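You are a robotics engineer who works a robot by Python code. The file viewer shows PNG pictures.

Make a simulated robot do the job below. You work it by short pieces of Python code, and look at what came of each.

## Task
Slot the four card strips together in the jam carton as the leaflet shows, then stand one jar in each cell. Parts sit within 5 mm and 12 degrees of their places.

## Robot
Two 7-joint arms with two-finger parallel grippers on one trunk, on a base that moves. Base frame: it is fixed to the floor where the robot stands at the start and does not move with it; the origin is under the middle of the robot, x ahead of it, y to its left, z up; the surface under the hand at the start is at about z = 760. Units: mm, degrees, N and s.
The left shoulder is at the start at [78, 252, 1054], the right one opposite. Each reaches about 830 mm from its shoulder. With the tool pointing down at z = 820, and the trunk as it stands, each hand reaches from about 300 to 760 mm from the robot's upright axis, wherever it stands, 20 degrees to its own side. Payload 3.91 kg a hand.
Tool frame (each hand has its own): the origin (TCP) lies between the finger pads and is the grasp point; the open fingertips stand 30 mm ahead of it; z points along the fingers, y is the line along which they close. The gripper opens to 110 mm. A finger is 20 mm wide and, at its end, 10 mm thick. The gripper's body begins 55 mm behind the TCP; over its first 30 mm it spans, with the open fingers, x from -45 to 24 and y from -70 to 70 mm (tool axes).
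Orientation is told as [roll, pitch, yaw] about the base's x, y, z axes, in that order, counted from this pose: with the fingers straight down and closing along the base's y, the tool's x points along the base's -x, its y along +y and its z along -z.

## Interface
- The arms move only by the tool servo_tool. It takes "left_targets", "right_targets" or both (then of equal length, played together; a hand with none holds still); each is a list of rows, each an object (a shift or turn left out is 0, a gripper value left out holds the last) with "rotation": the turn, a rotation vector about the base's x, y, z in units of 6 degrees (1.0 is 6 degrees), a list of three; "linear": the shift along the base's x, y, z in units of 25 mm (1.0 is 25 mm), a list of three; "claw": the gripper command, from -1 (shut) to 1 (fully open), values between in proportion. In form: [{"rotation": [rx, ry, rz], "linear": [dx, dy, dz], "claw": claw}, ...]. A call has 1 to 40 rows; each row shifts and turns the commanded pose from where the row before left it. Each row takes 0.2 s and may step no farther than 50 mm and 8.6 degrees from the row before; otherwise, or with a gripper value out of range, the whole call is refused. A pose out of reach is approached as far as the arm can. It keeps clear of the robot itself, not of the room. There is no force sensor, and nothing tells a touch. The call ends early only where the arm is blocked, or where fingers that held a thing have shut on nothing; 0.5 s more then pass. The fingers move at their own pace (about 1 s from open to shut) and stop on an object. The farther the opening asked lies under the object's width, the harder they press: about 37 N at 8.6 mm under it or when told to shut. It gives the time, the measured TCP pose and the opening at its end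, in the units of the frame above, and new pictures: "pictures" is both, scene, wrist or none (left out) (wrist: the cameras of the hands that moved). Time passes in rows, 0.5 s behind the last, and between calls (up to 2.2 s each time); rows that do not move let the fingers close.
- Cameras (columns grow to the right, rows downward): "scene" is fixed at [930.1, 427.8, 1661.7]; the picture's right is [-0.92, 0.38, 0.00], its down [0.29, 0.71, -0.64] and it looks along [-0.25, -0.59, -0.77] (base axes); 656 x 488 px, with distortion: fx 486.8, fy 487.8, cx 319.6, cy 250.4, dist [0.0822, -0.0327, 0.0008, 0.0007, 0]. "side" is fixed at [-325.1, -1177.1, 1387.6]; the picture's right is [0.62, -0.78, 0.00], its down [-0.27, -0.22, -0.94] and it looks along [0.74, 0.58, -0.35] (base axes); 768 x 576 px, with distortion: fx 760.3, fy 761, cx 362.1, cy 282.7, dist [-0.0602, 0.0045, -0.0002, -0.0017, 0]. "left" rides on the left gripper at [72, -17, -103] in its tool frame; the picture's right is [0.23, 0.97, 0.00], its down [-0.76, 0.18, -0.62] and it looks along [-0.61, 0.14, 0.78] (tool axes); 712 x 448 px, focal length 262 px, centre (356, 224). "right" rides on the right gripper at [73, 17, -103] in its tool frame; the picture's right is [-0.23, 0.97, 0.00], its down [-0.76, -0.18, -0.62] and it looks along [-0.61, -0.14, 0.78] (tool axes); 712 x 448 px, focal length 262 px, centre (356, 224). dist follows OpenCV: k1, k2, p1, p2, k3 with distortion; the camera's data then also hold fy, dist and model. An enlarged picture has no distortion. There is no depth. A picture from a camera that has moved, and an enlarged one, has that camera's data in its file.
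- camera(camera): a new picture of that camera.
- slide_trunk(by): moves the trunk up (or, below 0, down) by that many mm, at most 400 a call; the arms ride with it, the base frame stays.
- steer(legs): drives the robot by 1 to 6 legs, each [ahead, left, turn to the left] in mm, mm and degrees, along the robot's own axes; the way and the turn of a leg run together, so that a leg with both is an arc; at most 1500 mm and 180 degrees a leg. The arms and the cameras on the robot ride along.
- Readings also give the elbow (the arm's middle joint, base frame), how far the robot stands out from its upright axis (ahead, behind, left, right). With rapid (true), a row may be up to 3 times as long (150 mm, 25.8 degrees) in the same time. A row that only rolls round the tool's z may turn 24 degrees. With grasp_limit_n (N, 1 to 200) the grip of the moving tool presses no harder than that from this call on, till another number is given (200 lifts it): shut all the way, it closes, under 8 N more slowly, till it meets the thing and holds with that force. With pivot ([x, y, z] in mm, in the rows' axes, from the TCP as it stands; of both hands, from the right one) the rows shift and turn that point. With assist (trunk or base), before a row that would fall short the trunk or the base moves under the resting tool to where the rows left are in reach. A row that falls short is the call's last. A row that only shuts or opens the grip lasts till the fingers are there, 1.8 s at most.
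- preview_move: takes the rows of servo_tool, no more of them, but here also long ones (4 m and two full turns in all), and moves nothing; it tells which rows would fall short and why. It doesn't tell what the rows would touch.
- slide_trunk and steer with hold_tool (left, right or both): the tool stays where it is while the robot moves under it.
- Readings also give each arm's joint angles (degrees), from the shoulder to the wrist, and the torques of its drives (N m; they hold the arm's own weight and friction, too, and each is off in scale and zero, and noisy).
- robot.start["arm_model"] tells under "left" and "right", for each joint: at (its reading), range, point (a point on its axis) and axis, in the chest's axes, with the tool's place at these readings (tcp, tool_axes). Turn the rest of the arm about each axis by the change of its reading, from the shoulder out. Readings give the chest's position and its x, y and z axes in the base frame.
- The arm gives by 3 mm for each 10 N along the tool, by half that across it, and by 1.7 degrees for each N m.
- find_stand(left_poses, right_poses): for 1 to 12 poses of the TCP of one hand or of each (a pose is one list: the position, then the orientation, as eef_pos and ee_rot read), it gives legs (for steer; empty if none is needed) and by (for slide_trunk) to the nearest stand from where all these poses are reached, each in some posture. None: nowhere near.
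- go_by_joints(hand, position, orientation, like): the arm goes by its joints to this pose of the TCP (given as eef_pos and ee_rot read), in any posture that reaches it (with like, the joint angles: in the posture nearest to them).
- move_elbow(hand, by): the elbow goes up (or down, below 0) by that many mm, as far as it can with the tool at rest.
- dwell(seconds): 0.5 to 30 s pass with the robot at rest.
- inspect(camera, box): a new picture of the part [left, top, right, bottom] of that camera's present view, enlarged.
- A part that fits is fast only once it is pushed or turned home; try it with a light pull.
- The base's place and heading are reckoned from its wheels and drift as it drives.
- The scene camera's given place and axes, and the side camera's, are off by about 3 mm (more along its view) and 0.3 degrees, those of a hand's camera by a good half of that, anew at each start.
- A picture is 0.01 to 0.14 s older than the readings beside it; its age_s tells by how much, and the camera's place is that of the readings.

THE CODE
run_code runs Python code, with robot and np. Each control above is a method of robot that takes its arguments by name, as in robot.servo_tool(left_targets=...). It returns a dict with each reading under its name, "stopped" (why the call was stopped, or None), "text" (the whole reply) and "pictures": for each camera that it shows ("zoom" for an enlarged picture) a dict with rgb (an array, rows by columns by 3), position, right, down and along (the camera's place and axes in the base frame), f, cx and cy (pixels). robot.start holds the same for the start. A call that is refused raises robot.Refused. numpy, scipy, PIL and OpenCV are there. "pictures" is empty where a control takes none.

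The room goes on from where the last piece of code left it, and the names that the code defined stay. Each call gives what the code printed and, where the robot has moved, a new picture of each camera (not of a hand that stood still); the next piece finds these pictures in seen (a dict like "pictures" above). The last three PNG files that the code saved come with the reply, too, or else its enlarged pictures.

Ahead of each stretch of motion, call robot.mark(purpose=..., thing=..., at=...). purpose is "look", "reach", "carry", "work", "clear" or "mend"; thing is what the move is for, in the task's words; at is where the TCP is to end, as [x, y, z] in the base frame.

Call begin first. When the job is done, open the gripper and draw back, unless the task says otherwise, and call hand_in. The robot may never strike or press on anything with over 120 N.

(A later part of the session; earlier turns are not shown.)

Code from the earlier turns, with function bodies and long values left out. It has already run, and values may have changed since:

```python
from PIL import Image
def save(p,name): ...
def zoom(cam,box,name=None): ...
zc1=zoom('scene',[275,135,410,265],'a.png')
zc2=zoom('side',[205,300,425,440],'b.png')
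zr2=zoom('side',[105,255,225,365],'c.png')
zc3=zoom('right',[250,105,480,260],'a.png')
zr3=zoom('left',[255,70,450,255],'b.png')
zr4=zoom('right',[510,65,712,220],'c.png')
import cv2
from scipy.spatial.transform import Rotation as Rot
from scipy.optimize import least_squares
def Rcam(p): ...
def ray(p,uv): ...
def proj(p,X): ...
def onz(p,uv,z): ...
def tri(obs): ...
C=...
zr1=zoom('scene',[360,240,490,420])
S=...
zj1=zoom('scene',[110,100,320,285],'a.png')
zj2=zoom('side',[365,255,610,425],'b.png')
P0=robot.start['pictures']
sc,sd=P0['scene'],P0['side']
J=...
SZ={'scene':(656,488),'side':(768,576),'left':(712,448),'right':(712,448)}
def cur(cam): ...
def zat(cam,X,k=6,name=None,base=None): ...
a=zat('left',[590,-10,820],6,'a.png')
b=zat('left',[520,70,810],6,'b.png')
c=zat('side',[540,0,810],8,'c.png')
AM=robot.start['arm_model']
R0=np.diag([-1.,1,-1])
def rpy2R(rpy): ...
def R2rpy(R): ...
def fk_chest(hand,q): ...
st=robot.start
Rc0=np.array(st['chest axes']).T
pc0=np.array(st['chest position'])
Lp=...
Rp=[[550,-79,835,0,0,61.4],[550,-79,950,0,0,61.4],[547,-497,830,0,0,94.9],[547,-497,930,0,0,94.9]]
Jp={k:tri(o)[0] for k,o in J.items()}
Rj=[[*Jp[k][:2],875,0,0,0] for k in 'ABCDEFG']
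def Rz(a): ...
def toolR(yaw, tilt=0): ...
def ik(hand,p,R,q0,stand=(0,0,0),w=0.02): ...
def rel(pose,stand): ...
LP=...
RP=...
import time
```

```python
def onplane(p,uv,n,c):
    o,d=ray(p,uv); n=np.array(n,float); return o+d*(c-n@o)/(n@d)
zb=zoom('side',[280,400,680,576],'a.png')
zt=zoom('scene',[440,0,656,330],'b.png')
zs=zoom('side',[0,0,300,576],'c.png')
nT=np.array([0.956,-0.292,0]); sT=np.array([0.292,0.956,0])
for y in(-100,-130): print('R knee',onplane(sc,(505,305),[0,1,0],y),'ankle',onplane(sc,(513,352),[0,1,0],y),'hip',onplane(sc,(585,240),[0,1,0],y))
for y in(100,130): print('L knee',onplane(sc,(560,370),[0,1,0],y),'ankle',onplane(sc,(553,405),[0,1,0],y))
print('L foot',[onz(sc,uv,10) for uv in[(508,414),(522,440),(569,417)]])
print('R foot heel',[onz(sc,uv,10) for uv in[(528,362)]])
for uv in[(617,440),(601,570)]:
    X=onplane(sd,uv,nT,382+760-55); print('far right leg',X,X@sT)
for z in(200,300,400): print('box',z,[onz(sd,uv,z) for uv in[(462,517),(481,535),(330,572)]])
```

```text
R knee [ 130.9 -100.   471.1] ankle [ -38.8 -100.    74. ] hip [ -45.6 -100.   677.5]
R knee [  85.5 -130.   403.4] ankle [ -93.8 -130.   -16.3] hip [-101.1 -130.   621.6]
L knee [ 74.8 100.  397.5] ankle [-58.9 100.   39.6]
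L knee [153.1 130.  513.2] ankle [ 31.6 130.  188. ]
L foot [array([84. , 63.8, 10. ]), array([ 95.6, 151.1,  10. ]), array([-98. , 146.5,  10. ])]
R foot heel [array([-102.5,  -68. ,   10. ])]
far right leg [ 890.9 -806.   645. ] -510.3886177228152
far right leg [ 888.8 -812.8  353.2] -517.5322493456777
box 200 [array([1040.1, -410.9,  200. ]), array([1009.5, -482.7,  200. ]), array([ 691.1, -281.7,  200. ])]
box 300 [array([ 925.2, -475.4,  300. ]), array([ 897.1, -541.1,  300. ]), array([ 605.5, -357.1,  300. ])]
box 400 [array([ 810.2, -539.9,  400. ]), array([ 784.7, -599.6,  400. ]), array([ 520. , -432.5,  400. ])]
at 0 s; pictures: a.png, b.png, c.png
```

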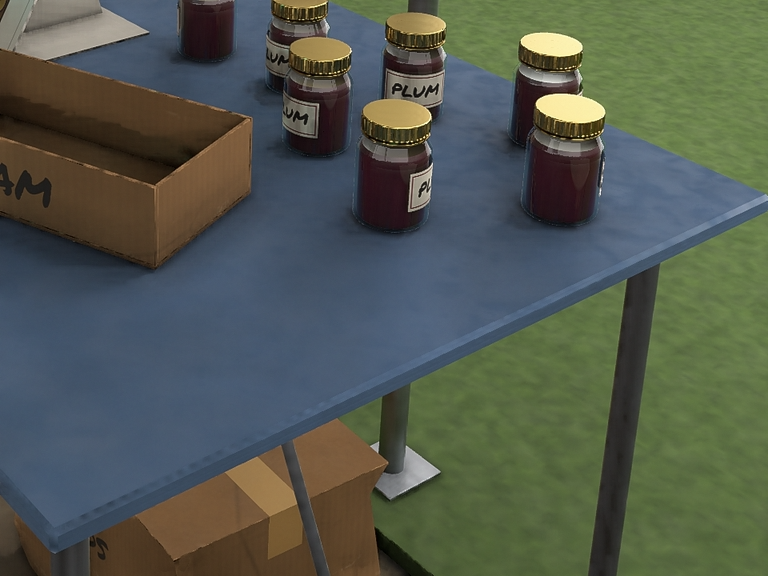

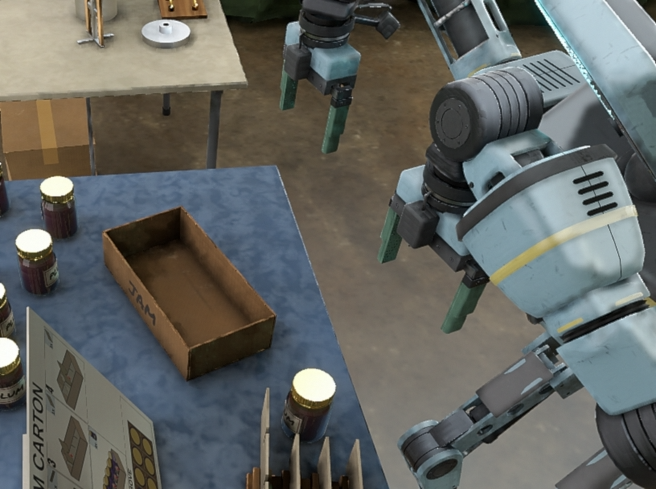

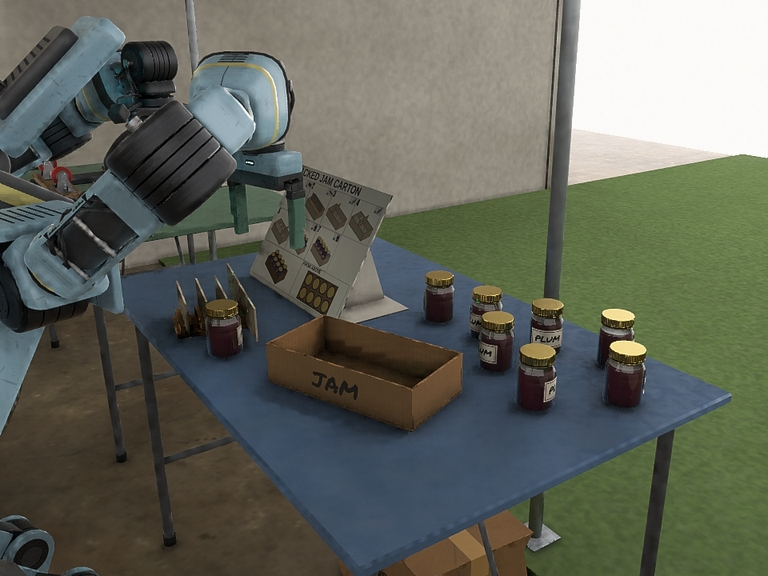

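```python
zs=zoom('side',[0,0,60,576],'c.png')
print({a:b for a,b in zs.items() if a!='rgb'})
X=onplane(zb,(72,560),sT,-513); print('near right leg',X,X@nT-382)
```

```text
{'position': array([ -325.1, -1177.1,  1387.6]), 'right': array([ 0.6, -0.8,  0. ]), 'down': array([-0.3, -0.2, -0.9]), 'along': array([ 0.7,  0.6, -0.3]), 'f': 745.1, 'cx': 412.1, 'cy': 282.4, 'age_s': 0.024}
near right leg [ 279.5 -622.   643.1] 66.84854840267104
at 0 s; pictures: c.png
```

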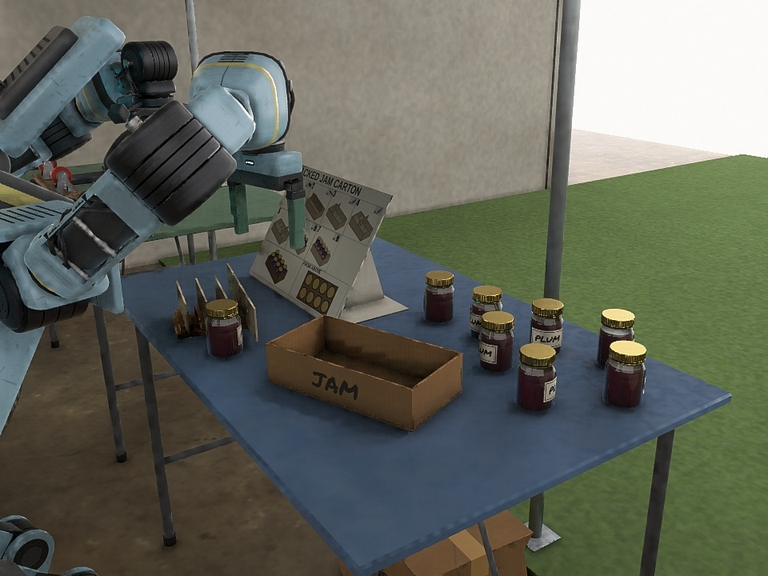

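```python
for y in(-100,0,100): print(y,[onplane(zs,uv,[0,1,0],y) for uv in[(32,338),(0,442),(122,308)]])
QR=np.array([115,45,-85,110,90,-85,60.])
LP={'s2':([542,73,835],61.4,0),'s3':([577,54,835],61.4,0),'slot1':([550,-310,830],4.9,0),'slot3':([563,-460,830],4.9,0),'slot3u':([563,-460,920],4.9,0),'H':([477,-81,875],-40,0),'H50':([477,-81,875],50,0),'Hu':([477,-81,980],50,0)}
RP={'long':([547,-497,830],94.9,0),'longu':([547,-497,930],94.9,0),'A':([867,-308,875],35,30),'F':([896,-693,875],0,25),'B':([853,-436,875],20,20),'c_nl':([490,-276,880],50,0),'c_nr':([510,-500,880],50,0),'c_fr':([585,-495,880],-40,25)}
for stand in [(130,-360,0),(160,-370,0),(160,-370,4)]:
    print(stand,'d',382-(0.956*stand[0]-0.292*stand[1]))
    for h,PP in(('left',LP),('right',RP)):
        for k,ps in PP.items():
            q,e,m=ik(h,ps[0],toolR(ps[1],ps[2]),np.array(st[h+'_joint angles']) if h=='left' else QR,stand)
            r=robot.find_stand(**{h+'_poses':[rel(ps,stand)]})
            print('  ',h,k,q.round(0),round(e,1),round(m),r['legs'],r['by'])
for ps in[([550,-79,835],61.4,0),([550,-79,960],61.4,0)]:
    print(ik('right',ps[0],toolR(ps[1]),QR)); print(robot.find_stand(right_poses=[rel(ps,(0,0,0))])['text'])
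```

```text
-100 [array([ 119. , -100. ,  922.8]), array([  45.6, -100. ,  779.2]), array([ 267.6, -100. ,  923.6])]
0 [array([160.2,   0. , 879.7]), array([ 80. ,   0. , 722.7]), array([322.6,   0. , 880.5])]
100 [array([201.5, 100. , 836.5]), array([114.4, 100. , 666.2]), array([377.6, 100. , 837.4])]
(130, -360, 0) d 152.60000000000002
   left s2 [108.  84. -80. 118. -93.  87. -85.] 0.0 26 [] 0.0
   left s3 [116.  77. -87. 113. -93.  87. -83.] 0.0 28 [] 0.0
   left slot1 [ 126.   23. -100.  114.  -91.   81.  -84.] 0.0 30 [] 0.0
   left slot3 [125.  -3. -98.  88. -88.  82. -84.] 0.0 20 [] 0.0
   left slot3u [136.  -3. -94.  88. -77.  86. -86.] 0.0 20 [] 0.0
   left H [ 125.   71.  -90.  141.  -88.   91. -150.] 0.0 3 [] 0.0
   left H50 [126.  71. -91. 141. -88.  91. -60.] 0.0 3 [] 0.0
   left Hu [140.  69. -84. 136. -69. 101. -60.] 0.0 8 [] 0.0
   right long [124.  39. -98. 123.  87. -83. -11.] 0.0 21 [] 0.0
   right longu [136.  39. -93. 122. 102. -89. -12.] 0.0 22 [] 0.0
   right A [119.  -9. -81.  30.  77. -62.   4.] 0.0 14 [[150.0, 0.0, 0.0]] 0.0
   right F [116.  28. -73.  45.  69. -71.  16.] 0.0 43 [[150.0, 0.0, 0.0]] 0.0
   right B [119.   9. -82.  50.  76. -75.  21.] 0.0 32 [[75.0, 75.0, 0.0]] 0.0
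   right c_nl [131.  -0. -94. 105.  97. -84.  54.] 0.0 23 [] 0.0
   right c_nr [131.  41. -96. 131.  95. -86.  39.] 0.0 13 [] 0.0
   right c_fr [ 138.   28. -106.  123.   78.  -93.  134.] 0.0 21 [] 0.0
(160, -370, 0) d 121.0
   left s2 [ 85.  90. -57. 123. -93.  86. -86.] 0.0 21 [] 0.0
   left s3 [111.  82. -82. 118. -93.  87. -83.] 0.0 26 [] 0.0
   left slot1 [ 126.   25. -100.  121.  -92.   81.  -79.] 0.0 23 [] 0.0
   left slot3 [125.  -1. -98.  96. -88.  81. -78.] 0.0 22 [] 0.0
   left slot3u [136.  -1. -93.  95. -77.  85. -80.] 0.0 22 [] 0.0
   left H [  90.   72.  -52.  144.  -88.  102. -151.] 9.5 0 [] 100.0
   left H50 [ 90.  72. -52. 144. -88. 102. -61.] 9.5 0 [] 100.0
   left Hu [139.  73. -79. 141. -66. 102. -59.] 0.0 3 [] 0.0
   right long [125.  38. -99. 128.  87. -83.  -5.] 0.0 16 [] 0.0
   right longu [137.  38. -92. 127. 103. -89.  -6.] 0.0 17 [] 0.0
   right A [117.  -3. -81.  47.  72. -64.  16.] 0.0 20 [[75.0, 75.0, 0.0]] 0.0
   right F [116.  35. -77.  61.  70. -72.  25.] 0.0 43 [[75.0, 0.0, 0.0]] 0.0
   right B [120.  13. -84.  63.  75. -76.  30.] 0.0 36 [[75.0, 0.0, 0.0]] 0.0
   right c_nl [131.  -3. -94. 107.  97. -83.  60.] 0.0 20 [] 0.0
   right c_nr [131.  39. -95. 135.  95. -85.  46.] 0.0 9 [] 0.0
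   right c_fr [ 139.   26. -106.  128.   80.  -93.  141.] 0.0 16 [] 0.0
(160, -370, 4) d 121.0
   left s2 [111.  82. -82. 120. -94.  87. -85.] 0.0 24 [] 0.0
   left s3 [117.  75. -88. 115. -93.  87. -83.] 0.0 28 [] 0.0
   left slot1 [ 126.   20. -100.  117.  -91.   81.  -82.] 0.0 27 [] 0.0
   left slot3 [125.  -6. -98.  92. -88.  82. -82.] 0.0 17 [] 0.0
   left slot3u [136.  -6. -93.  91. -77.  86. -83.] 0.0 17 [] 0.0
   left H [ 126.   69.  -91.  143.  -88.   90. -150.] 0.0 1 [] 0.0
   left H50 [126.  69. -91. 143. -88.  90. -60.] 0.0 1 [] 0.0
   left Hu [140.  67. -83. 138. -68. 100. -60.] 0.0 6 [] 0.0
   right long [124.  43. -99. 132.  86. -84.  -2.] 0.0 12 [] 0.0
   right longu [136.  43. -91. 131. 103. -90.  -4.] 0.0 13 [] 0.0
   right A [116.   5. -79.  57.  68. -67.  21.] 0.0 28 [[75.0, 75.0, 0.0]] 0.0
   right F [115.  43. -77.  67.  70. -73.  28.] 0.0 42 [[75.0, 0.0, 0.0]] 0.0
   right B [120.  21. -85.  70.  75. -76.  34.] 0.0 39 [[75.0, 0.0, 0.0]] 0.0
   right c_nl [132.   1. -94. 111.  97. -83.  63.] 0.0 24 [] 0.0
   right c_nr [131.  44. -95. 139.  95. -86.  49.] 0.0 5 [] 0.0
   right c_fr [ 139.   31. -107.  131.   80.  -94.  143.] 0.0 13 [] 0.0
(array([124.4,  21.4, -97.3,  87.5,  91.9, -83.4,   4.5]), np.float64(0.0011687864094731685), np.float64(31.602584483115706))
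legs: []
by: 0.0
(array([138.1,  20.7, -95.5,  85. , 104.3, -91.2,   2.4]), np.float64(0.002227514843034303), np.float64(23.784418715855367))
legs: []
by: 0.0
at 0 s; pictures: scene, side
```

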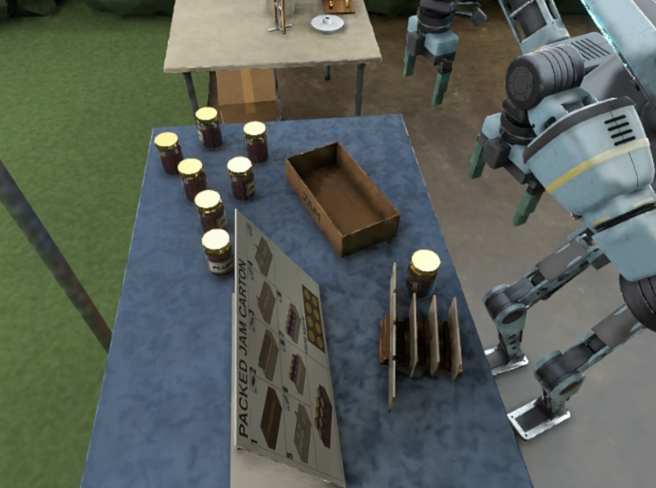

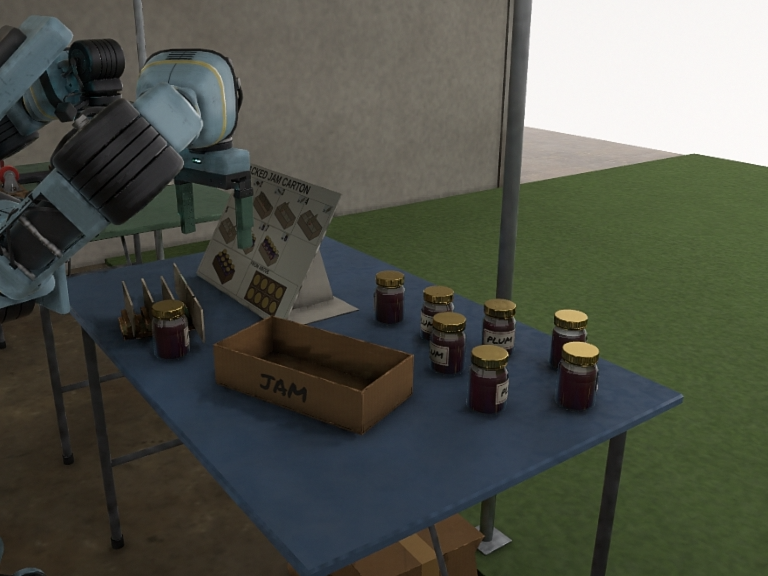

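```python
import copy
from scipy.ndimage import map_coordinates, gaussian_filter1d
def corr(p,c):
    q=dict(p); R=Rcam(p); Rn=Rot.from_rotvec(np.radians(c[3:6])).as_matrix().T@R
    q['position']=np.array(p['position'])+R.T@c[:3]; q['right'],q['down'],q['along']=Rn; return q
for z,c in[(zc1,'scene'),(zr1,'scene'),(zj1,'scene'),(zc2,'side'),(zr2,'side'),(zj2,'side'),(zc3,'right'),(zr4,'right'),(zr3,'left')]: z['cam']=c
class Par:
    def __init__(s): s.v={}; s.pr={}
    def add(s,k,v,sig=None): 
        s.v[k]=np.atleast_1d(np.array(v,float)).copy()
        if sig is not None: s.pr[k]=(s.v[k].copy(),np.broadcast_to(np.array(sig,float),s.v[k].shape).copy())
        elif k in s.pr: del s.pr[k]
    def __getitem__(s,k): return s.v[k]
    def fit(s,keys,fun,loss='soft_l1',ret=False):
        ix=np.cumsum([0]+[len(s.v[k]) for k in keys])
        def f(x):
            for i,k in enumerate(keys): s.v[k]=x[ix[i]:ix[i+1]].copy()
            r=np.asarray(fun(),float)
            if loss=='soft_l1': r=np.sign(r)*np.sqrt(2*(np.sqrt(1+r*r)-1))
            return np.concatenate([r]+[(s.v[k]-s.pr[k][0])/s.pr[k][1] for k in keys if k in s.pr])
        sol=least_squares(f,np.concatenate([s.v[k] for k in keys]),x_scale='jac',diff_step=None,max_nfev=40); f(sol.x)
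        s.cov=np.linalg.pinv(sol.jac.T@sol.jac); sd_=np.sqrt(np.diag(s.cov)); s.sd={k:sd_[ix[i]:ix[i+1]] for i,k in enumerate(keys)}
        return sol
    def show(s,keys):
        for k in keys: print(k,np.array2string(s.v[k],precision=2),'+-',np.array2string(s.sd.get(k,np.zeros(1)),precision=2))
M=Par()
for c in('scene','side'): M.add(c,np.zeros(6),[3,3,5,.3,.3,.3])
for c in('left','right'): M.add(c,np.zeros(6),[1.7,1.7,2,.2,.2,.2])
M.add('carton',[537,-385,4.9]); M.add('cdim',[155,307,77]); M.add('table',760,1.0)
M.add('long',[603,19,61.4,0],[99,99,9,1]); M.add('s1',[498,76,61.4,0],[99,99,9,1]); M.add('s2',[533,57,61.4,0],[99,99,9,1]); M.add('s3',[568,38,61.4,0],[99,99,9,1])
M.add('sdim',[298,147,73,769]); M.add('th',[4,3],[.5,.5]); M.add('jh',101)
for k in J: M.add('j'+k,Jp[k][:2])
def cpt(a,b,h,inner=False):
    x,y,yaw=M['carton']; W,L,H=M['cdim']; w=M['th'][1] if inner else 0
    return np.array([x,y,M['table'][0]])+Rz(yaw)@np.array([a*(W/2-w),b*(L/2-w),w+h*(H-w)])
def spt(k,a,b,h):
    x,y,yaw,lean=M[k]; L=M['sdim'][0 if k=='long' else 1]; H=M['sdim'][2]
    return np.array([x,y,M['sdim'][3]])+Rz(yaw)@np.array([a*L/2,b*M['th'][0]/2+np.radians(lean)*(h-1)*H,h*H])
cdef={'nearL':(-1,1,1),'nearR':(-1,-1,1),'farR':(1,-1,1),'farL':(1,1,1),'nearLb':(-1,1,0),'nearRb':(-1,-1,0),'farRb':(1,-1,0)}
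def CP(p): return corr(p,M[p['cam']])
def res0():
    r=[]; cache={}
    def g(p):
        if id(p) not in cache: cache[id(p)]=CP(p)
        return cache[id(p)]
    for k,o in C.items():
        for p,uv in o: r+=list(proj(g(p),cpt(*cdef[k]))-uv-.5)
    for k,o in S.items():
        nm=k[:4] if k.startswith('long') else k[:2]; e=k[len(nm):]
        for p,uv in o: r+=list(proj(g(p),spt(nm,1 if e[0]=='L' else -1,0,0 if e.endswith('b') else 1))-uv-.5)
    for k,o in J.items():
        for p,uv in o: r+=list(proj(g(p),[*M['j'+k],M['table'][0]+M['jh'][0]])-uv-.5)
    return np.array(r)/1.2
keys=[k for k in M.v if k!='th']
s=M.fit(keys,res0); M.show(keys); print(np.abs(res0()).max(),res0().std())
# store close pictures
bl,br=cur('left'),cur('right')
PC=[]
for cam,base in(('scene',sc),('side',sd),('right',br)):
    for a,b in[(-1,-1),(-1,1),(1,-1),(1,1),(-1,0),(1,0)]: PC.append(zat(cam,cpt(a*.7,b*.8,.7),6,base=base))
for a,b in[(-1,1),(1,1),(-1,0),(1,0)]: PC.append(zat('left',cpt(a*.8,b*.8,.8),6,base=bl))
PS=[]
for cam,base in(('scene',sc),('side',sd),('right',br),('left',bl)):
    for X in[spt('long',-.8,0,.7),spt('long',.8,0,.7),spt('long',0,0,.7),spt('s2',-.7,0,.7),spt('s2',.7,0,.7),spt('s1',-.7,0,.7),spt('s1',.7,0,.7)]: PS.append(zat(cam,X,6,base=base))
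PJ={k:[zat(cam,[*M['j'+k],835],6,base=base) for cam,base in(('scene',sc),('side',sd))] for k in J}
save(PC[1],'a.png');save(PC[6],'b.png');save(PJ['E'][1],'c.png')
```

```text
scene [-0.14  0.95  0.18 -0.17 -0.09 -0.05] +- [2.37 2.25 2.99 0.11 0.11 0.12]
side [-0.75 -0.07  1.11  0.1   0.05  0.04] +- [2.29 1.82 3.29 0.07 0.09 0.07]
left [ 0.96 -0.36  1.07  0.02  0.04  0.08] +- [1.37 1.35 1.39 0.16 0.17 0.14]
right [-1.41  0.55 -0.34 -0.16  0.08  0.  ] +- [1.3  1.26 1.29 0.13 0.1  0.1 ]
carton [ 540.45 -383.56    4.81] +- [1.49 1.4  0.13]
cdim [155.77 307.58  75.99] +- [0.59 0.85 0.48]
table [760.18] +- [0.89]
long [605.71  21.68  61.42  -0.37] +- [1.58 1.56 0.13 0.4 ]
s1 [499.94  78.75  61.39  -0.3 ] +- [1.51 1.56 0.2  0.32]
s2 [535.03  59.64  61.42  -0.  ] +- [1.53 1.55 0.21 1.  ]
s3 [570.58  40.89  61.53  -0.  ] +- [1.56 1.55 0.23 1.  ]
sdim [298.66 146.92  69.67 772.04] +- [1.06 0.6  0.42 1.03]
jh [99.63] +- [0.55]
jA [ 871.2  -304.78] +- [2.02 1.93]
jB [ 856.82 -432.81] +- [2.08 1.98]
jC [ 753.46 -523.34] +- [2.01 1.93]
jD [ 867.69 -562.39] +- [2.2  2.08]
jE [ 672.82 -650.09] +- [2.02 1.95]
jF [ 899.77 -690.19] +- [2.38 2.23]
jG [ 774.45 -762.48] +- [2.26 2.17]
jH [478.73 -78.9 ] +- [1.45 1.42]
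2.565726531942498 0.5909800588040448
at 0 s; pictures: a.png, b.png, c.png
```

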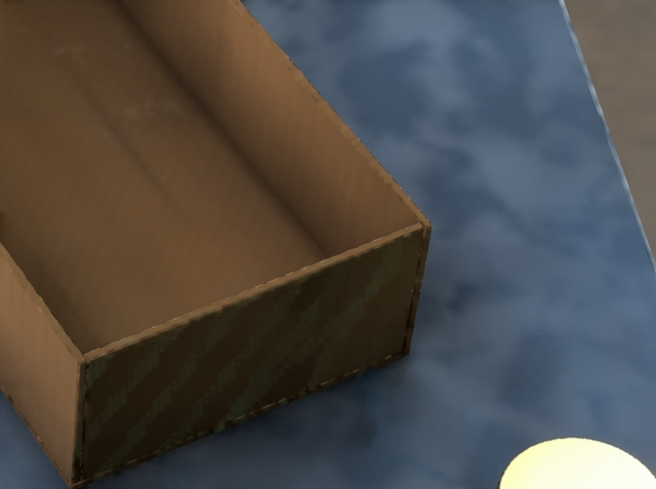

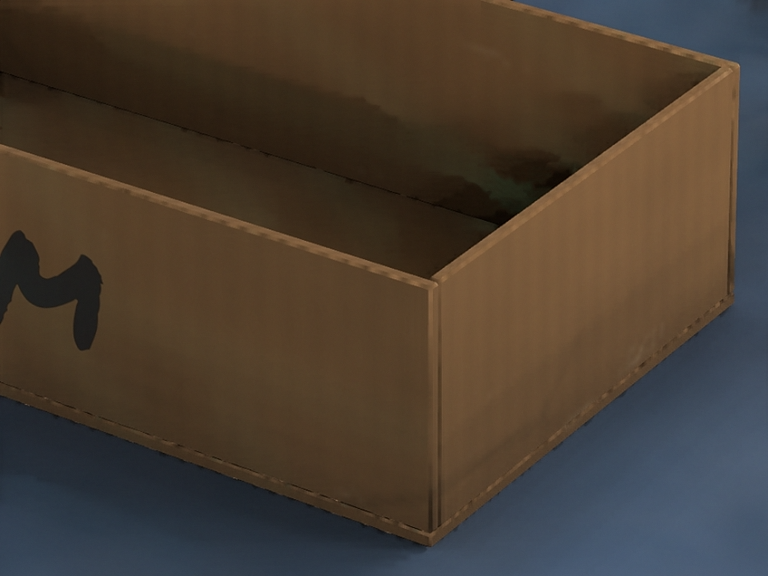

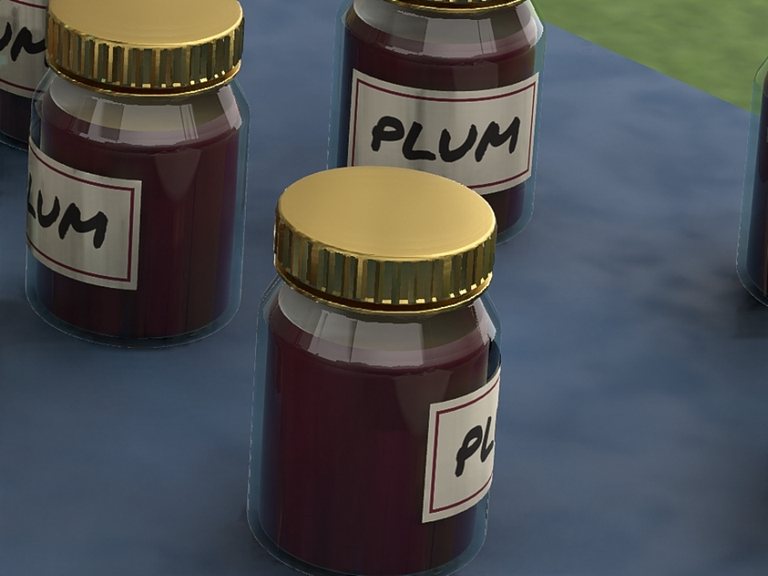

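```python
def edge_meas(p,q,A,B,search=3.5,seg=40,trim=8,feat='rgb',minmag=3,pol=0):
    """points on the image edge near the projected segment AB; q corrected camera"""
    A=np.array(A,float);B=np.array(B,float)
    if (A-q['position'])@q['along']<15 or (B-q['position'])@q['along']<15: return []
    a,b=proj(q,A),proj(q,B); Lx=np.linalg.norm(b-a)
    if Lx<2*trim+8: return []
    t=(b-a)/Lx; n=np.array([-t[1],t[0]]); im=p['rgb']; H,W=im.shape[:2]
    if 'fl' not in p: p['fl']=[im[...,c].astype(np.float32) for c in range(3)]
    ss=np.arange(trim,Lx-trim); pts=a+ss[:,None]*t; mg=search+4
    ss=ss[(pts[:,0]>mg)&(pts[:,0]<W-mg)&(pts[:,1]>mg)&(pts[:,1]<H-mg)]
    if len(ss)<8: return []
    out=[]; d=np.arange(-search-3,search+3.01,.25)
    for ch in np.array_split(ss,max(1,int(round(len(ss)/seg)))):
        g=a+ch[:,None,None]*t+d[None,:,None]*n-.5
        pr=np.stack([np.median(map_coordinates(p['fl'][c],[g[...,1],g[...,0]],order=1),axis=0) for c in range(3)],-1)
        gr=gaussian_filter1d(pr,2.5,axis=0,order=1)*4
        m=np.linalg.norm(gr,axis=1) if feat=='rgb' else np.abs(gr[:,0]-gr[:,2])
        if pol: m=m*(np.sign(gr.sum(1))==pol)
        pk=[i for i in range(1,len(d)-1) if m[i]>m[i-1] and m[i]>=m[i+1] and abs(d[i])<=search and m[i]>minmag]
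        if not pk: continue
        i=max(pk,key=lambda i:m[i]*np.exp(-.5*(d[i]/search)**2))
        dd=d[i]+.25*.5*(m[i-1]-m[i+1])/(m[i-1]-2*m[i]+m[i+1])
        out.append(a+ch.mean()*t+dd*n)
    return out
def edge_res(q,A,B,pts):
    R=np.array([q['right'],q['down'],q['along']]); n=R@np.cross(A-q['position'],B-q['position']); n=n/np.hypot(n[0],n[1])
    pts=np.asarray(pts); return (pts[:,0]-q['cx'])*n[0]+(pts[:,1]-q['cy'])*n[1]+q['f']*n[2]
def overlay(p,q,segs,pts=(),name=None,k=2,col=(0,255,0)):
    im=cv2.resize(p['rgb'],None,fx=k,fy=k,interpolation=cv2.INTER_CUBIC).copy()
    im=(255*(im/255.)**.7).astype(np.uint8)
    for A,B in segs:
        X=np.array(A)+np.linspace(0,1,max(2,int(np.linalg.norm(np.array(B)-A)/1.5)))[:,None]*(np.array(B)-A)
        X=X[(X-q['position'])@q['along']>15]
        if len(X)<2: continue
        for u in proj(q,X)*k:
            if 0<=u[0]<im.shape[1] and 0<=u[1]<im.shape[0]: cv2.circle(im,(int(u[0]),int(u[1])),1,col,-1)
    for u in pts: cv2.circle(im,(int(u[0]*k),int(u[1]*k)),2,(255,0,0),-1)
    if name: Image.fromarray(im).save(name)
    return im
cs=[(-1,-1),(1,-1),(1,1),(-1,1)]
def carton_edges(q,rim_only=False):
    E=[]; o=q['position']; vis=[]
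    for i in range(4):
        c0,c1=cs[i],cs[(i+1)%4]
        E.append(lambda c0=c0,c1=c1:(cpt(*c0,1),cpt(*c1,1))); E.append(lambda c0=c0,c1=c1:(cpt(*c0,1,True),cpt(*c1,1,True)))
        mid=(cpt(*c0,1)+cpt(*c1,1))/2; v=(o-mid)@(mid-cpt(0,0,1))>0; vis.append(v)
        if v and not rim_only: E.append(lambda c0=c0,c1=c1:(cpt(*c0,0),cpt(*c1,0)))
    if not rim_only:
      for i in range(4):
        if vis[i]!=vis[i-1]: E.append(lambda c0=cs[i]:(cpt(*c0,0),cpt(*c0,1)))
    return E
def box_edges(q,fn,bottom=False):
    # fn(a,b,h) corners; top face and visible verticals
    E=[]; o=q['position']; vis=[]
    for i in range(4):
        c0,c1=cs[i],cs[(i+1)%4]
        E.append(lambda c0=c0,c1=c1:(fn(*c0,1),fn(*c1,1)))
        mid=(fn(*c0,1)+fn(*c1,1))/2; v=(o-mid)@(mid-fn(0,0,1))>0; vis.append(v)
        if v and bottom: E.append(lambda c0=c0,c1=c1:(fn(*c0,0),fn(*c1,0)))
    for i in range(4):
        if vis[i]!=vis[i-1]: E.append(lambda c0=cs[i]:(fn(*c0,0),fn(*c0,1)))
    return E
def gather(pics,efun,**kw):
    O=[]
    for p in pics:
        q=CP(p)
        for e in efun(q):
            pts=edge_meas(p,q,*e(),**kw)
            if pts: O.append((p,e,np.array(pts)))
    return O
def resE(O,sig=1.):
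    cache={}; r=[]
    for p,e,pts in O:
        if id(p) not in cache: cache[id(p)]=CP(p)
        r.append(edge_res(cache[id(p)],*e(),pts))
    return np.concatenate(r)/sig if r else np.zeros(0)
def strips_edges(q): return sum([box_edges(q,lambda a,b,h,k=k:spt(k,a,b,h)) for k in('long','s1','s2','s3')],[])
t0=time.time()
for it in range(2):
    O0=gather(PC,carton_edges,search=3)+gather(PS,strips_edges,search=3,minmag=5)
    keys=list(M.v); M.fit(keys,lambda:np.r_[res0(),resE(O0)])
M.show(keys); print(time.time()-t0,len(resE(O0)),resE(O0).std())
def showfit(p,O,efun,name): overlay(p,CP(p),[e() for e in efun(CP(p))],np.concatenate([o[2] for o in O if o[0] is p]+[np.zeros((0,2))]),name)
showfit(PC[12],O0,carton_edges,'a.png'); showfit(PS[-1],O0,strips_edges,'b.png')
```

```text
scene [-0.45  1.19  0.94 -0.14 -0.15 -0.11] +- [1.77 1.23 2.48 0.03 0.06 0.07]
side [-0.91 -0.85 -1.71  0.11  0.13 -0.08] +- [2.   0.92 2.94 0.02 0.08 0.03]
left [ 1.5  -0.16  2.06 -0.   -0.13 -0.06] +- [1.17 1.07 1.07 0.03 0.06 0.07]
right [-2.   -0.16  0.42 -0.43  0.13 -0.01] +- [1.14 1.01 1.1  0.03 0.06 0.07]
carton [ 542.31 -384.51    4.86] +- [1.2  1.2  0.08]
cdim [157.01 308.    75.7 ] +- [0.34 0.66 0.17]
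table [760.57] +- [0.86]
long [606.29  20.4   61.39   0.1 ] +- [1.27 1.29 0.08 0.08]
s1 [500.57  77.6   61.4    0.11] +- [1.23 1.3  0.09 0.05]
s2 [535.81  58.58  61.42   0.29] +- [1.24 1.29 0.08 0.07]
s3 [571.06  39.52  61.43   0.36] +- [1.25 1.29 0.09 0.08]
sdim [298.42 147.49  69.74 772.33] +- [0.72 0.35 0.38 0.92]
th [3.65 3.29] +- [0.02 0.03]
jh [99.63] +- [0.35]
jA [ 873.1  -305.64] +- [1.85 1.69]
jB [ 858.87 -433.83] +- [1.82 1.7 ]
jC [ 755.74 -524.35] +- [1.78 1.7 ]
jD [ 870.21 -563.58] +- [2.01 1.82]
jE [ 675.25 -651.26] +- [1.78 1.73]
jF [ 902.44 -691.69] +- [2.02 1.92]
jG [ 777.23 -763.99] +- [1.93 1.89]
jH [479.55 -79.86] +- [1.24 1.24]
65.35468554496765 2736 0.6707499319763024
at 0 s; pictures: a.png, b.png
```

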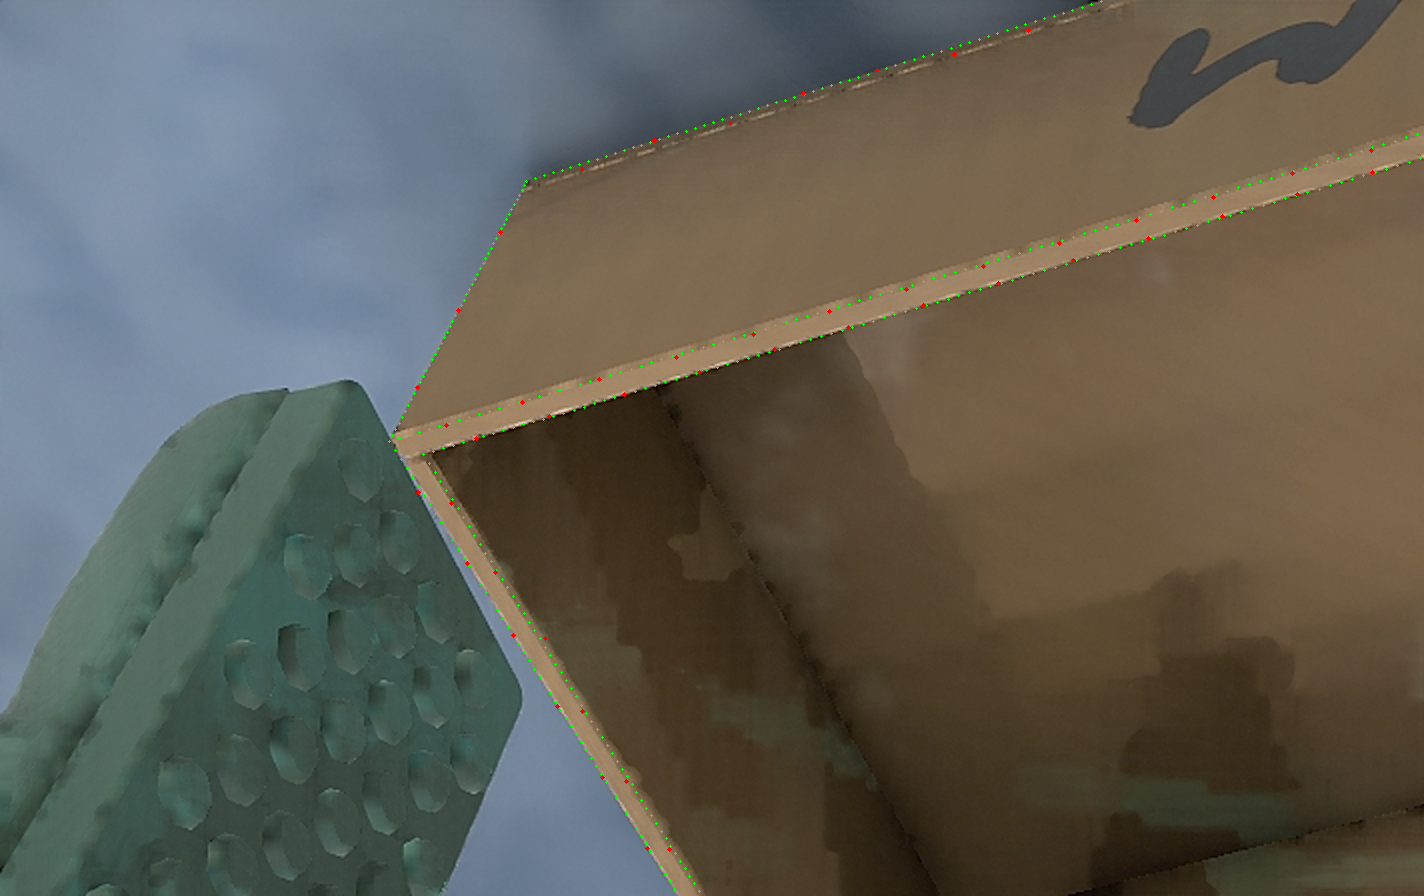

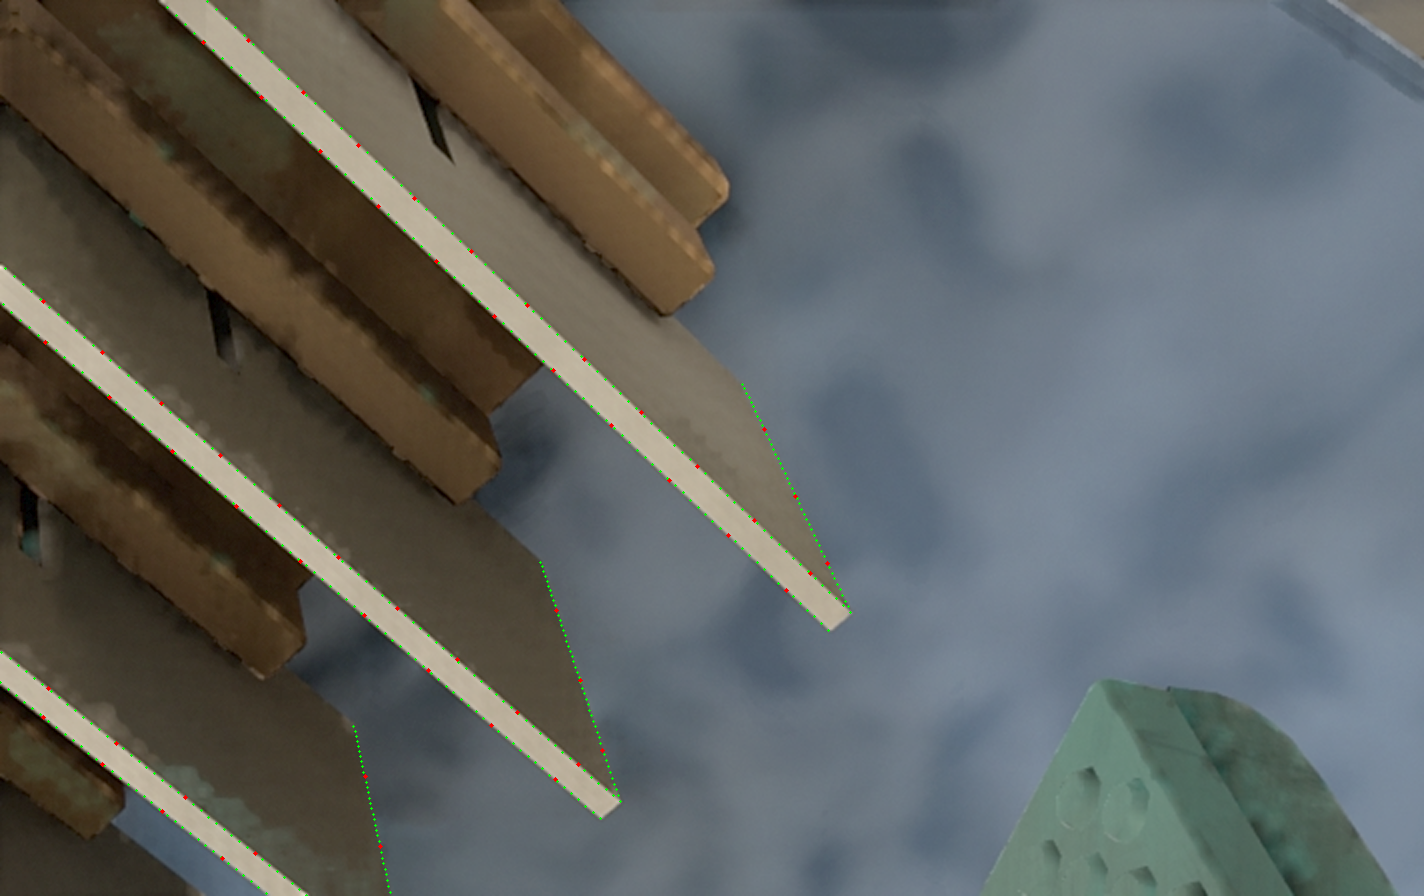

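```python
ST=dict(robot.start)
def pose(h,r=None):
    r=r or ST; return np.array(r[h+'_eef_pos'],float),rpy2R(r[h+'_ee_rot'])
def w2c(w): return float(np.clip(w/55.-1,-1,1))
def plan(p0,Ra,wps,v=38,w=7.5,rad=40,n=None,acc=2.5):
    """wps: list of (pos,R). rounded corners, eased ends; gives poses per row"""
    P=[np.array(p0,float)]+[np.array(x[0],float) for x in wps]; Rs=[Ra]
    for x in wps: Rs.append(Rs[-1] if x[1] is None else x[1])
    D=[];RV=[]
    for i in range(len(P)-1):
        rv=Rot.from_matrix(Rs[i+1]@Rs[i].T).as_rotvec(); RV.append(rv)
        D.append(max(np.linalg.norm(P[i+1]-P[i])/v,np.degrees(np.linalg.norm(rv))/w,1e-6))
    T=np.r_[0,np.cumsum(D)]
    def lin(s): return np.array([np.interp(s,T,[p[k] for p in P]) for k in range(3)])
    def at(s):
        p=lin(s)
        for i in range(1,len(P)-1):
            r=min(rad/v,D[i-1]/2,D[i]/2)
            if abs(s-T[i])<r:
                u=(s-T[i]+r)/(2*r); p=(1-u)**2*lin(T[i]-r)+2*u*(1-u)*P[i]+u*u*lin(T[i]+r)
        i=min(np.searchsorted(T,s,side='right')-1,len(D)-1)
        return p,Rot.from_rotvec(RV[i]*(s-T[i])/D[i]).as_matrix()@Rs[i]
    def prof(n): k=np.arange(n)+.5; return np.minimum(1,np.minimum(k+.3,n-k+.3)/acc)
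    if n is None:
        n=1
        while prof(n).sum()<T[-1]: n+=1
    s=np.cumsum(prof(n)); s=s/s[-1]*T[-1]
    return [at(x) for x in s]
def rows(p0,Ra,poses,claw=None):
    out=[]
    for i,(p,R) in enumerate(poses):
        r={'linear':[float(x) for x in (p-p0)/25],'rotation':[float(x) for x in np.degrees(Rot.from_matrix(R@Ra.T).as_rotvec())/6]}
        if claw is not None and i==0: r['claw']=w2c(claw)
        out.append(r); p0,Ra=p,R
    return out
def mk(h,wps,claw=None,**kw):
    p,R=pose(h); return rows(p,R,plan(p,R,wps,**kw),claw)
def report(r,hs=('left','right')):
    global ST; ST=r
    print('t',r['t'],'stopped',r['stopped'],'base',r['robot x, y, heading'],'chest',r['chest position'])
    for h in hs: print(h,r[h+'_eef_pos'],r[h+'_ee_rot'],'w',r[h+'_gripper_width'],'q',r[h+'_joint angles'],'elbow',r[h+'_elbow'],'\n   tq',r[h+'_joint torques'])
def run(left=None,right=None,**kw):
    a={}
    if left and right:
        n=max(len(left),len(right)); left=left+[{}]*(n-len(left)); right=right+[{}]*(n-len(right))
    if left: a['left_targets']=left
    if right: a['right_targets']=right
    r=robot.servo_tool(**a,**kw); report(r,[h for h in('left','right') if h+'_targets' in a]); return r
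PF={}
for h,b in(('left',bl),('right',br)):
    p,R=pose(h); PF[h]=[zat(h,p+R@np.array([0,s*55,z]),5,base=b) for s in(-1,1) for z in(18,-15)]
    for z in PF[h]: z['tcp']=(p,R)
aS=Rz(61.4)[:,0]
g1=spt('s1',0,0,1)+17*aS; gL=spt('long',-1,0,1)+36*aS; print(g1,gL)
rl=mk('left',[(g1+[-10,-12,110],toolR(61.4)),(g1+[0,0,55],None)],claw=22)
print(len(rl),robot.preview_move(left_targets=rl)['text'])
rl2=mk('left',[([430,210,980],toolR(20))],n=20)
rr=mk('right',[(gL+[-10,-15,110],toolR(61.4)),(gL+[0,0,-4],None)],n=20)
print(robot.preview_move(left_targets=rl2+[{}]*20,right_targets=[{}]*20+rr)['text'])
save(PF['left'][0],'a.png');save(PF['left'][2],'b.png')
```

```text
[508.7  92.5 842.1] [552.1 -79.  842.1]
12 every row is in reach
right hand would fall short: row 33, 34, 35, 36, 38, 39 (row 33: joint 2 at its end (1 is at the shoulder); short by 20.0 mm and 3.0 degrees; another posture of the arm reaches the last pose; with assist the robot looks for a place from which the rows are in reach)
at 0 s; pictures: scene, side, a.png, b.png
```

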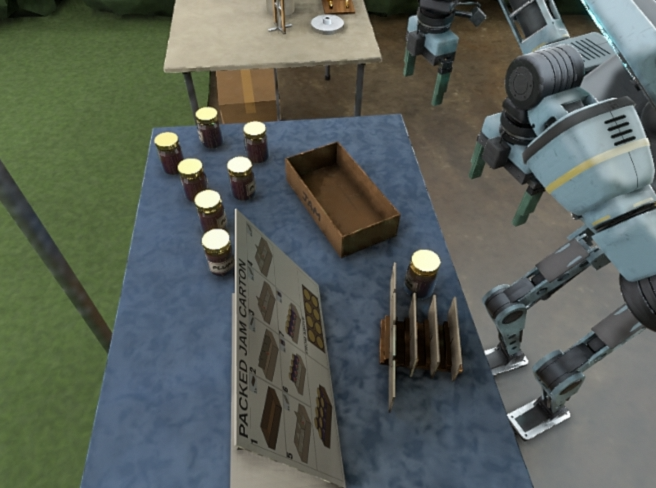

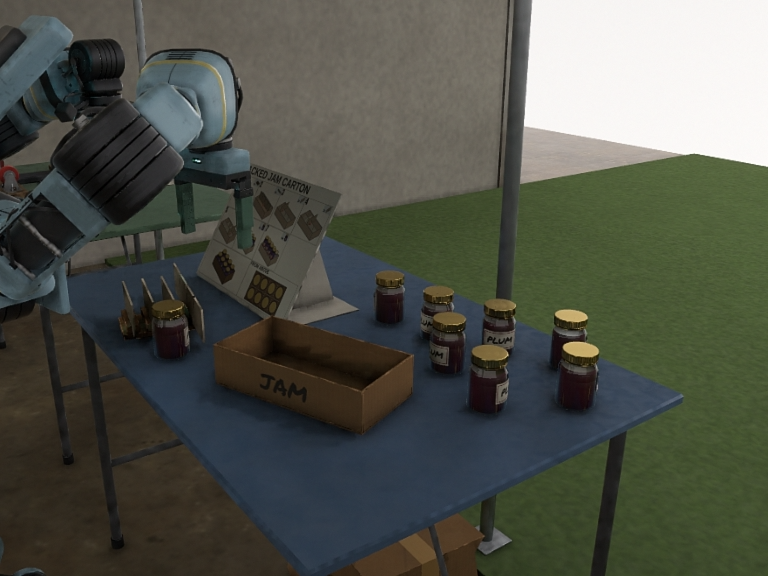

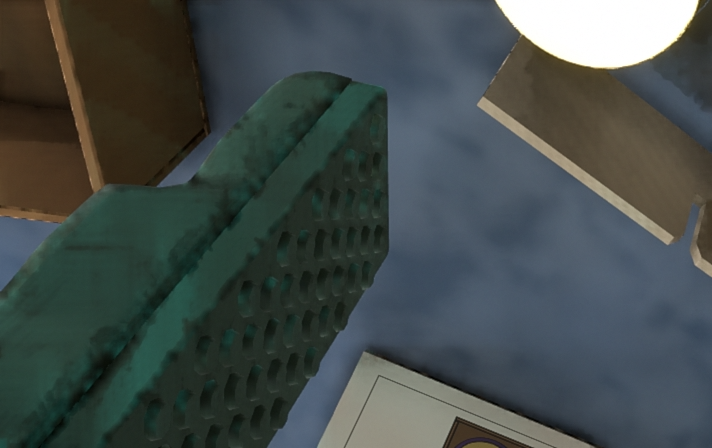

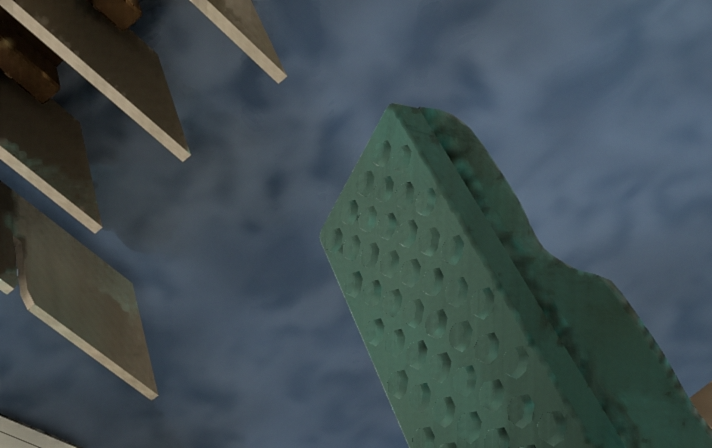

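```python
def fin(z,x,y,zz): p,R=z['tcp']; return p+R@np.array([x,y,zz])
def intool(z,uv,axis,val,corrected=True):
    p,R=z['tcp']; o,d=ray(CP(z) if corrected else z,np.array(uv)+.5); o=R.T@(o-p); d=R.T@d; return o+d*(val-o[axis])/d[axis]
for z,uvs in[(PF['left'][0],[(387,88),(389,254)]),(PF['left'][2],[(392,103),(319,236)])]:
    for uv in uvs: print(intool(z,uv,2,30),intool(z,uv,2,30,False))
save(PF['right'][0],'a.png');save(PF['right'][2],'b.png')
for h in('left','right'):
    z=PF[h][0];p,R=z['tcp']; print(R.T@(z['position']-p),np.round(Rcam(z)@R,4).tolist())
```

```text
[  9.6 -53.5  30. ] [  9.7 -55.4  30. ]
[-10.  -53.5  30. ] [-10.2 -55.4  30. ]
[ 9.8 58.9 30. ] [ 9.8 58.5 30. ]
[-9.7 58.7 30. ] [-10.   58.3  30. ]
[  72.7  -15.6 -102.6] [[0.226, 0.9741, -0.0007], [-0.7622, 0.1764, -0.6229], [-0.6066, 0.1413, 0.7823]]
[  73.1   19.1 -103.6] [[-0.2271, 0.9739, 0.0002], [-0.7604, -0.1772, -0.6249], [-0.6085, -0.1421, 0.7807]]
at 0 s; pictures: a.png, b.png
```

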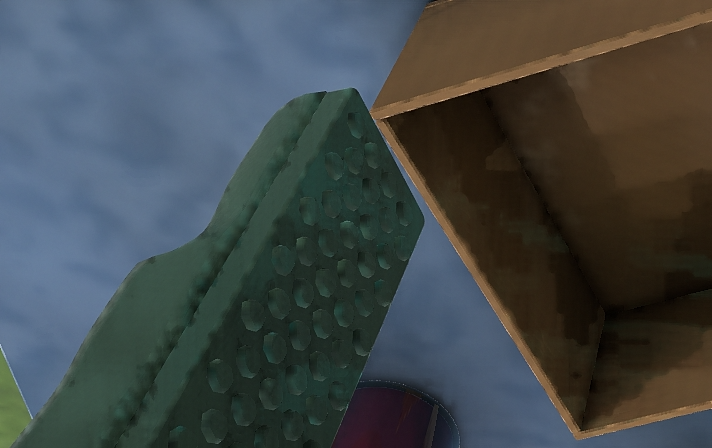

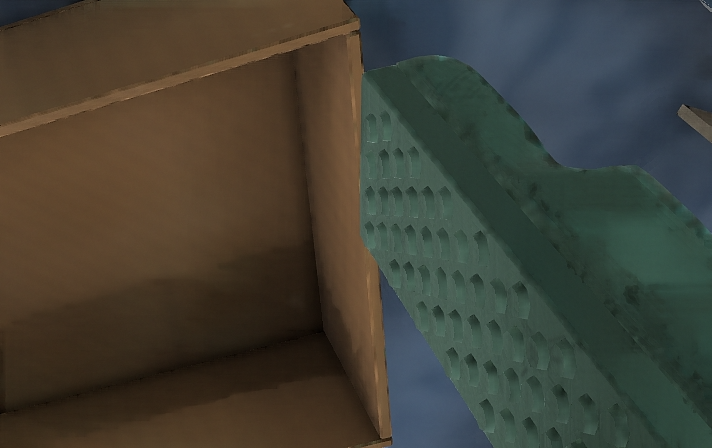

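```python
FC={'left':[(PF['left'][0],(387,88),(1,-1)),(PF['left'][0],(389,254),(-1,-1)),(PF['left'][2],(392,103),(1,1)),(PF['left'][2],(319,236),(-1,1))],
'right':[(PF['right'][0],(356,87),(1,-1)),(PF['right'][0],(426,221),(-1,-1)),(PF['right'][2],(362,72),(1,1)),(PF['right'][2],(360,238),(-1,1))]}
for z,uv,_ in FC['right']: print(intool(z,uv,2,30),intool(z,uv,2,30,False))
robot.mark(purpose='reach',thing='first short card strip',at=[float(x) for x in g1+[0,0,-4]])
r=run(left=rl)
print(g1+[0,0,55])
b=cur('left');p,R=pose('left'); print(R.T@(b['position']-p),np.round(Rcam(b)@R,4).tolist())
```

```text
[  9.8 -55.3  30. ] [ 10.6 -53.3  30. ]
[ -9.9 -55.4  30. ] [ -9.  -53.5  30. ]
[ 9.8 57.3 30. ] [10.5 59.2 30. ]
[-10.1  57.4  30. ] [-9.4 59.2 30. ]
t 2.9 stopped None base [-1.0, 1.3, -0.0] chest [60.4, 0.3, 1064.9]
left [508.7, 95.0, 896.1] [0.1, -0.1, 61.2] w 22.3 q [131.5, 27.2, -95.7, 99.7, -82.5, 87.2, -46.8] elbow [383.4, 378.3, 1097.1] 
   tq [17.88, -0.06, 8.52, -1.83, -0.15, -0.18, -0.18]
[508.7  92.5 897.1]
[  72.   -16.2 -104.1] [[0.2276, 0.9738, -0.0002], [-0.7627, 0.1782, -0.6217], [-0.6053, 0.1416, 0.7833]]
at 3 s; pictures: scene, left, side
```

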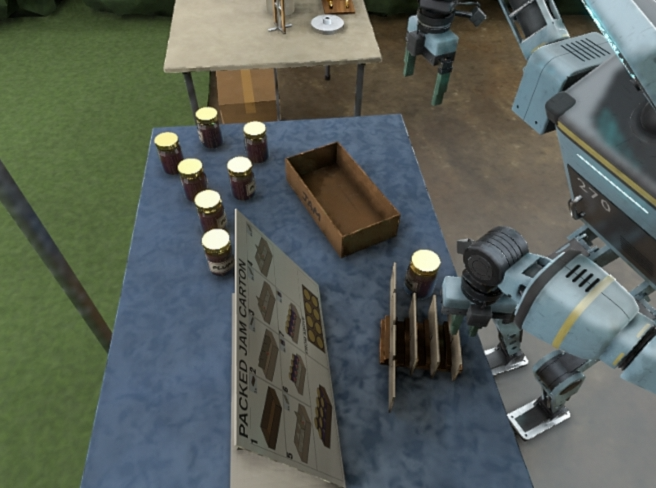

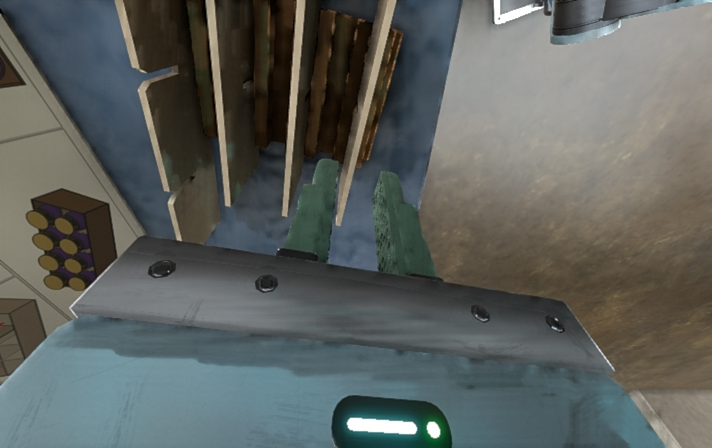

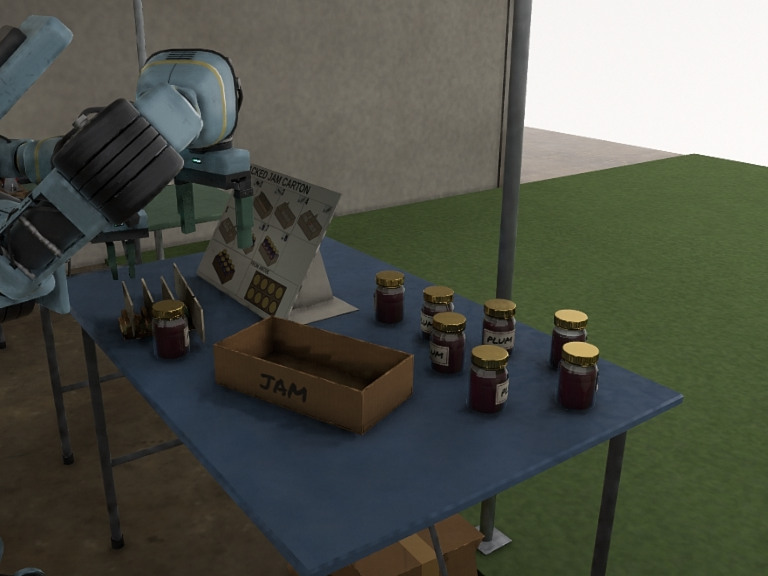

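```python
def hz(h,Xs,k=4,base=None):
    b=base or cur(h); out=[]
    for X in Xs:
        z=zat(h,X,k,base=b); z['tcp']=pose(h); out.append(z)
    return out
p,R=pose('left')
V1=hz('left',[p+R@[0,0,25],spt('s1',0,0,1),spt('s3',.8,0,1),spt('s3',0,0,1),spt('long',.5,0,1),spt('long',0,0,1)],4)
save(V1[0],'a.png')
zz=zat('side',p+[0,0,-20],8,'b.png')
zz2=zat('scene',p+[0,0,-20],8)
overlay(V1[2],CP(V1[2]),[e() for e in strips_edges(CP(V1[2]))],name='c.png',k=1);
```

```text
at 3 s; pictures: a.png, b.png, c.png
```

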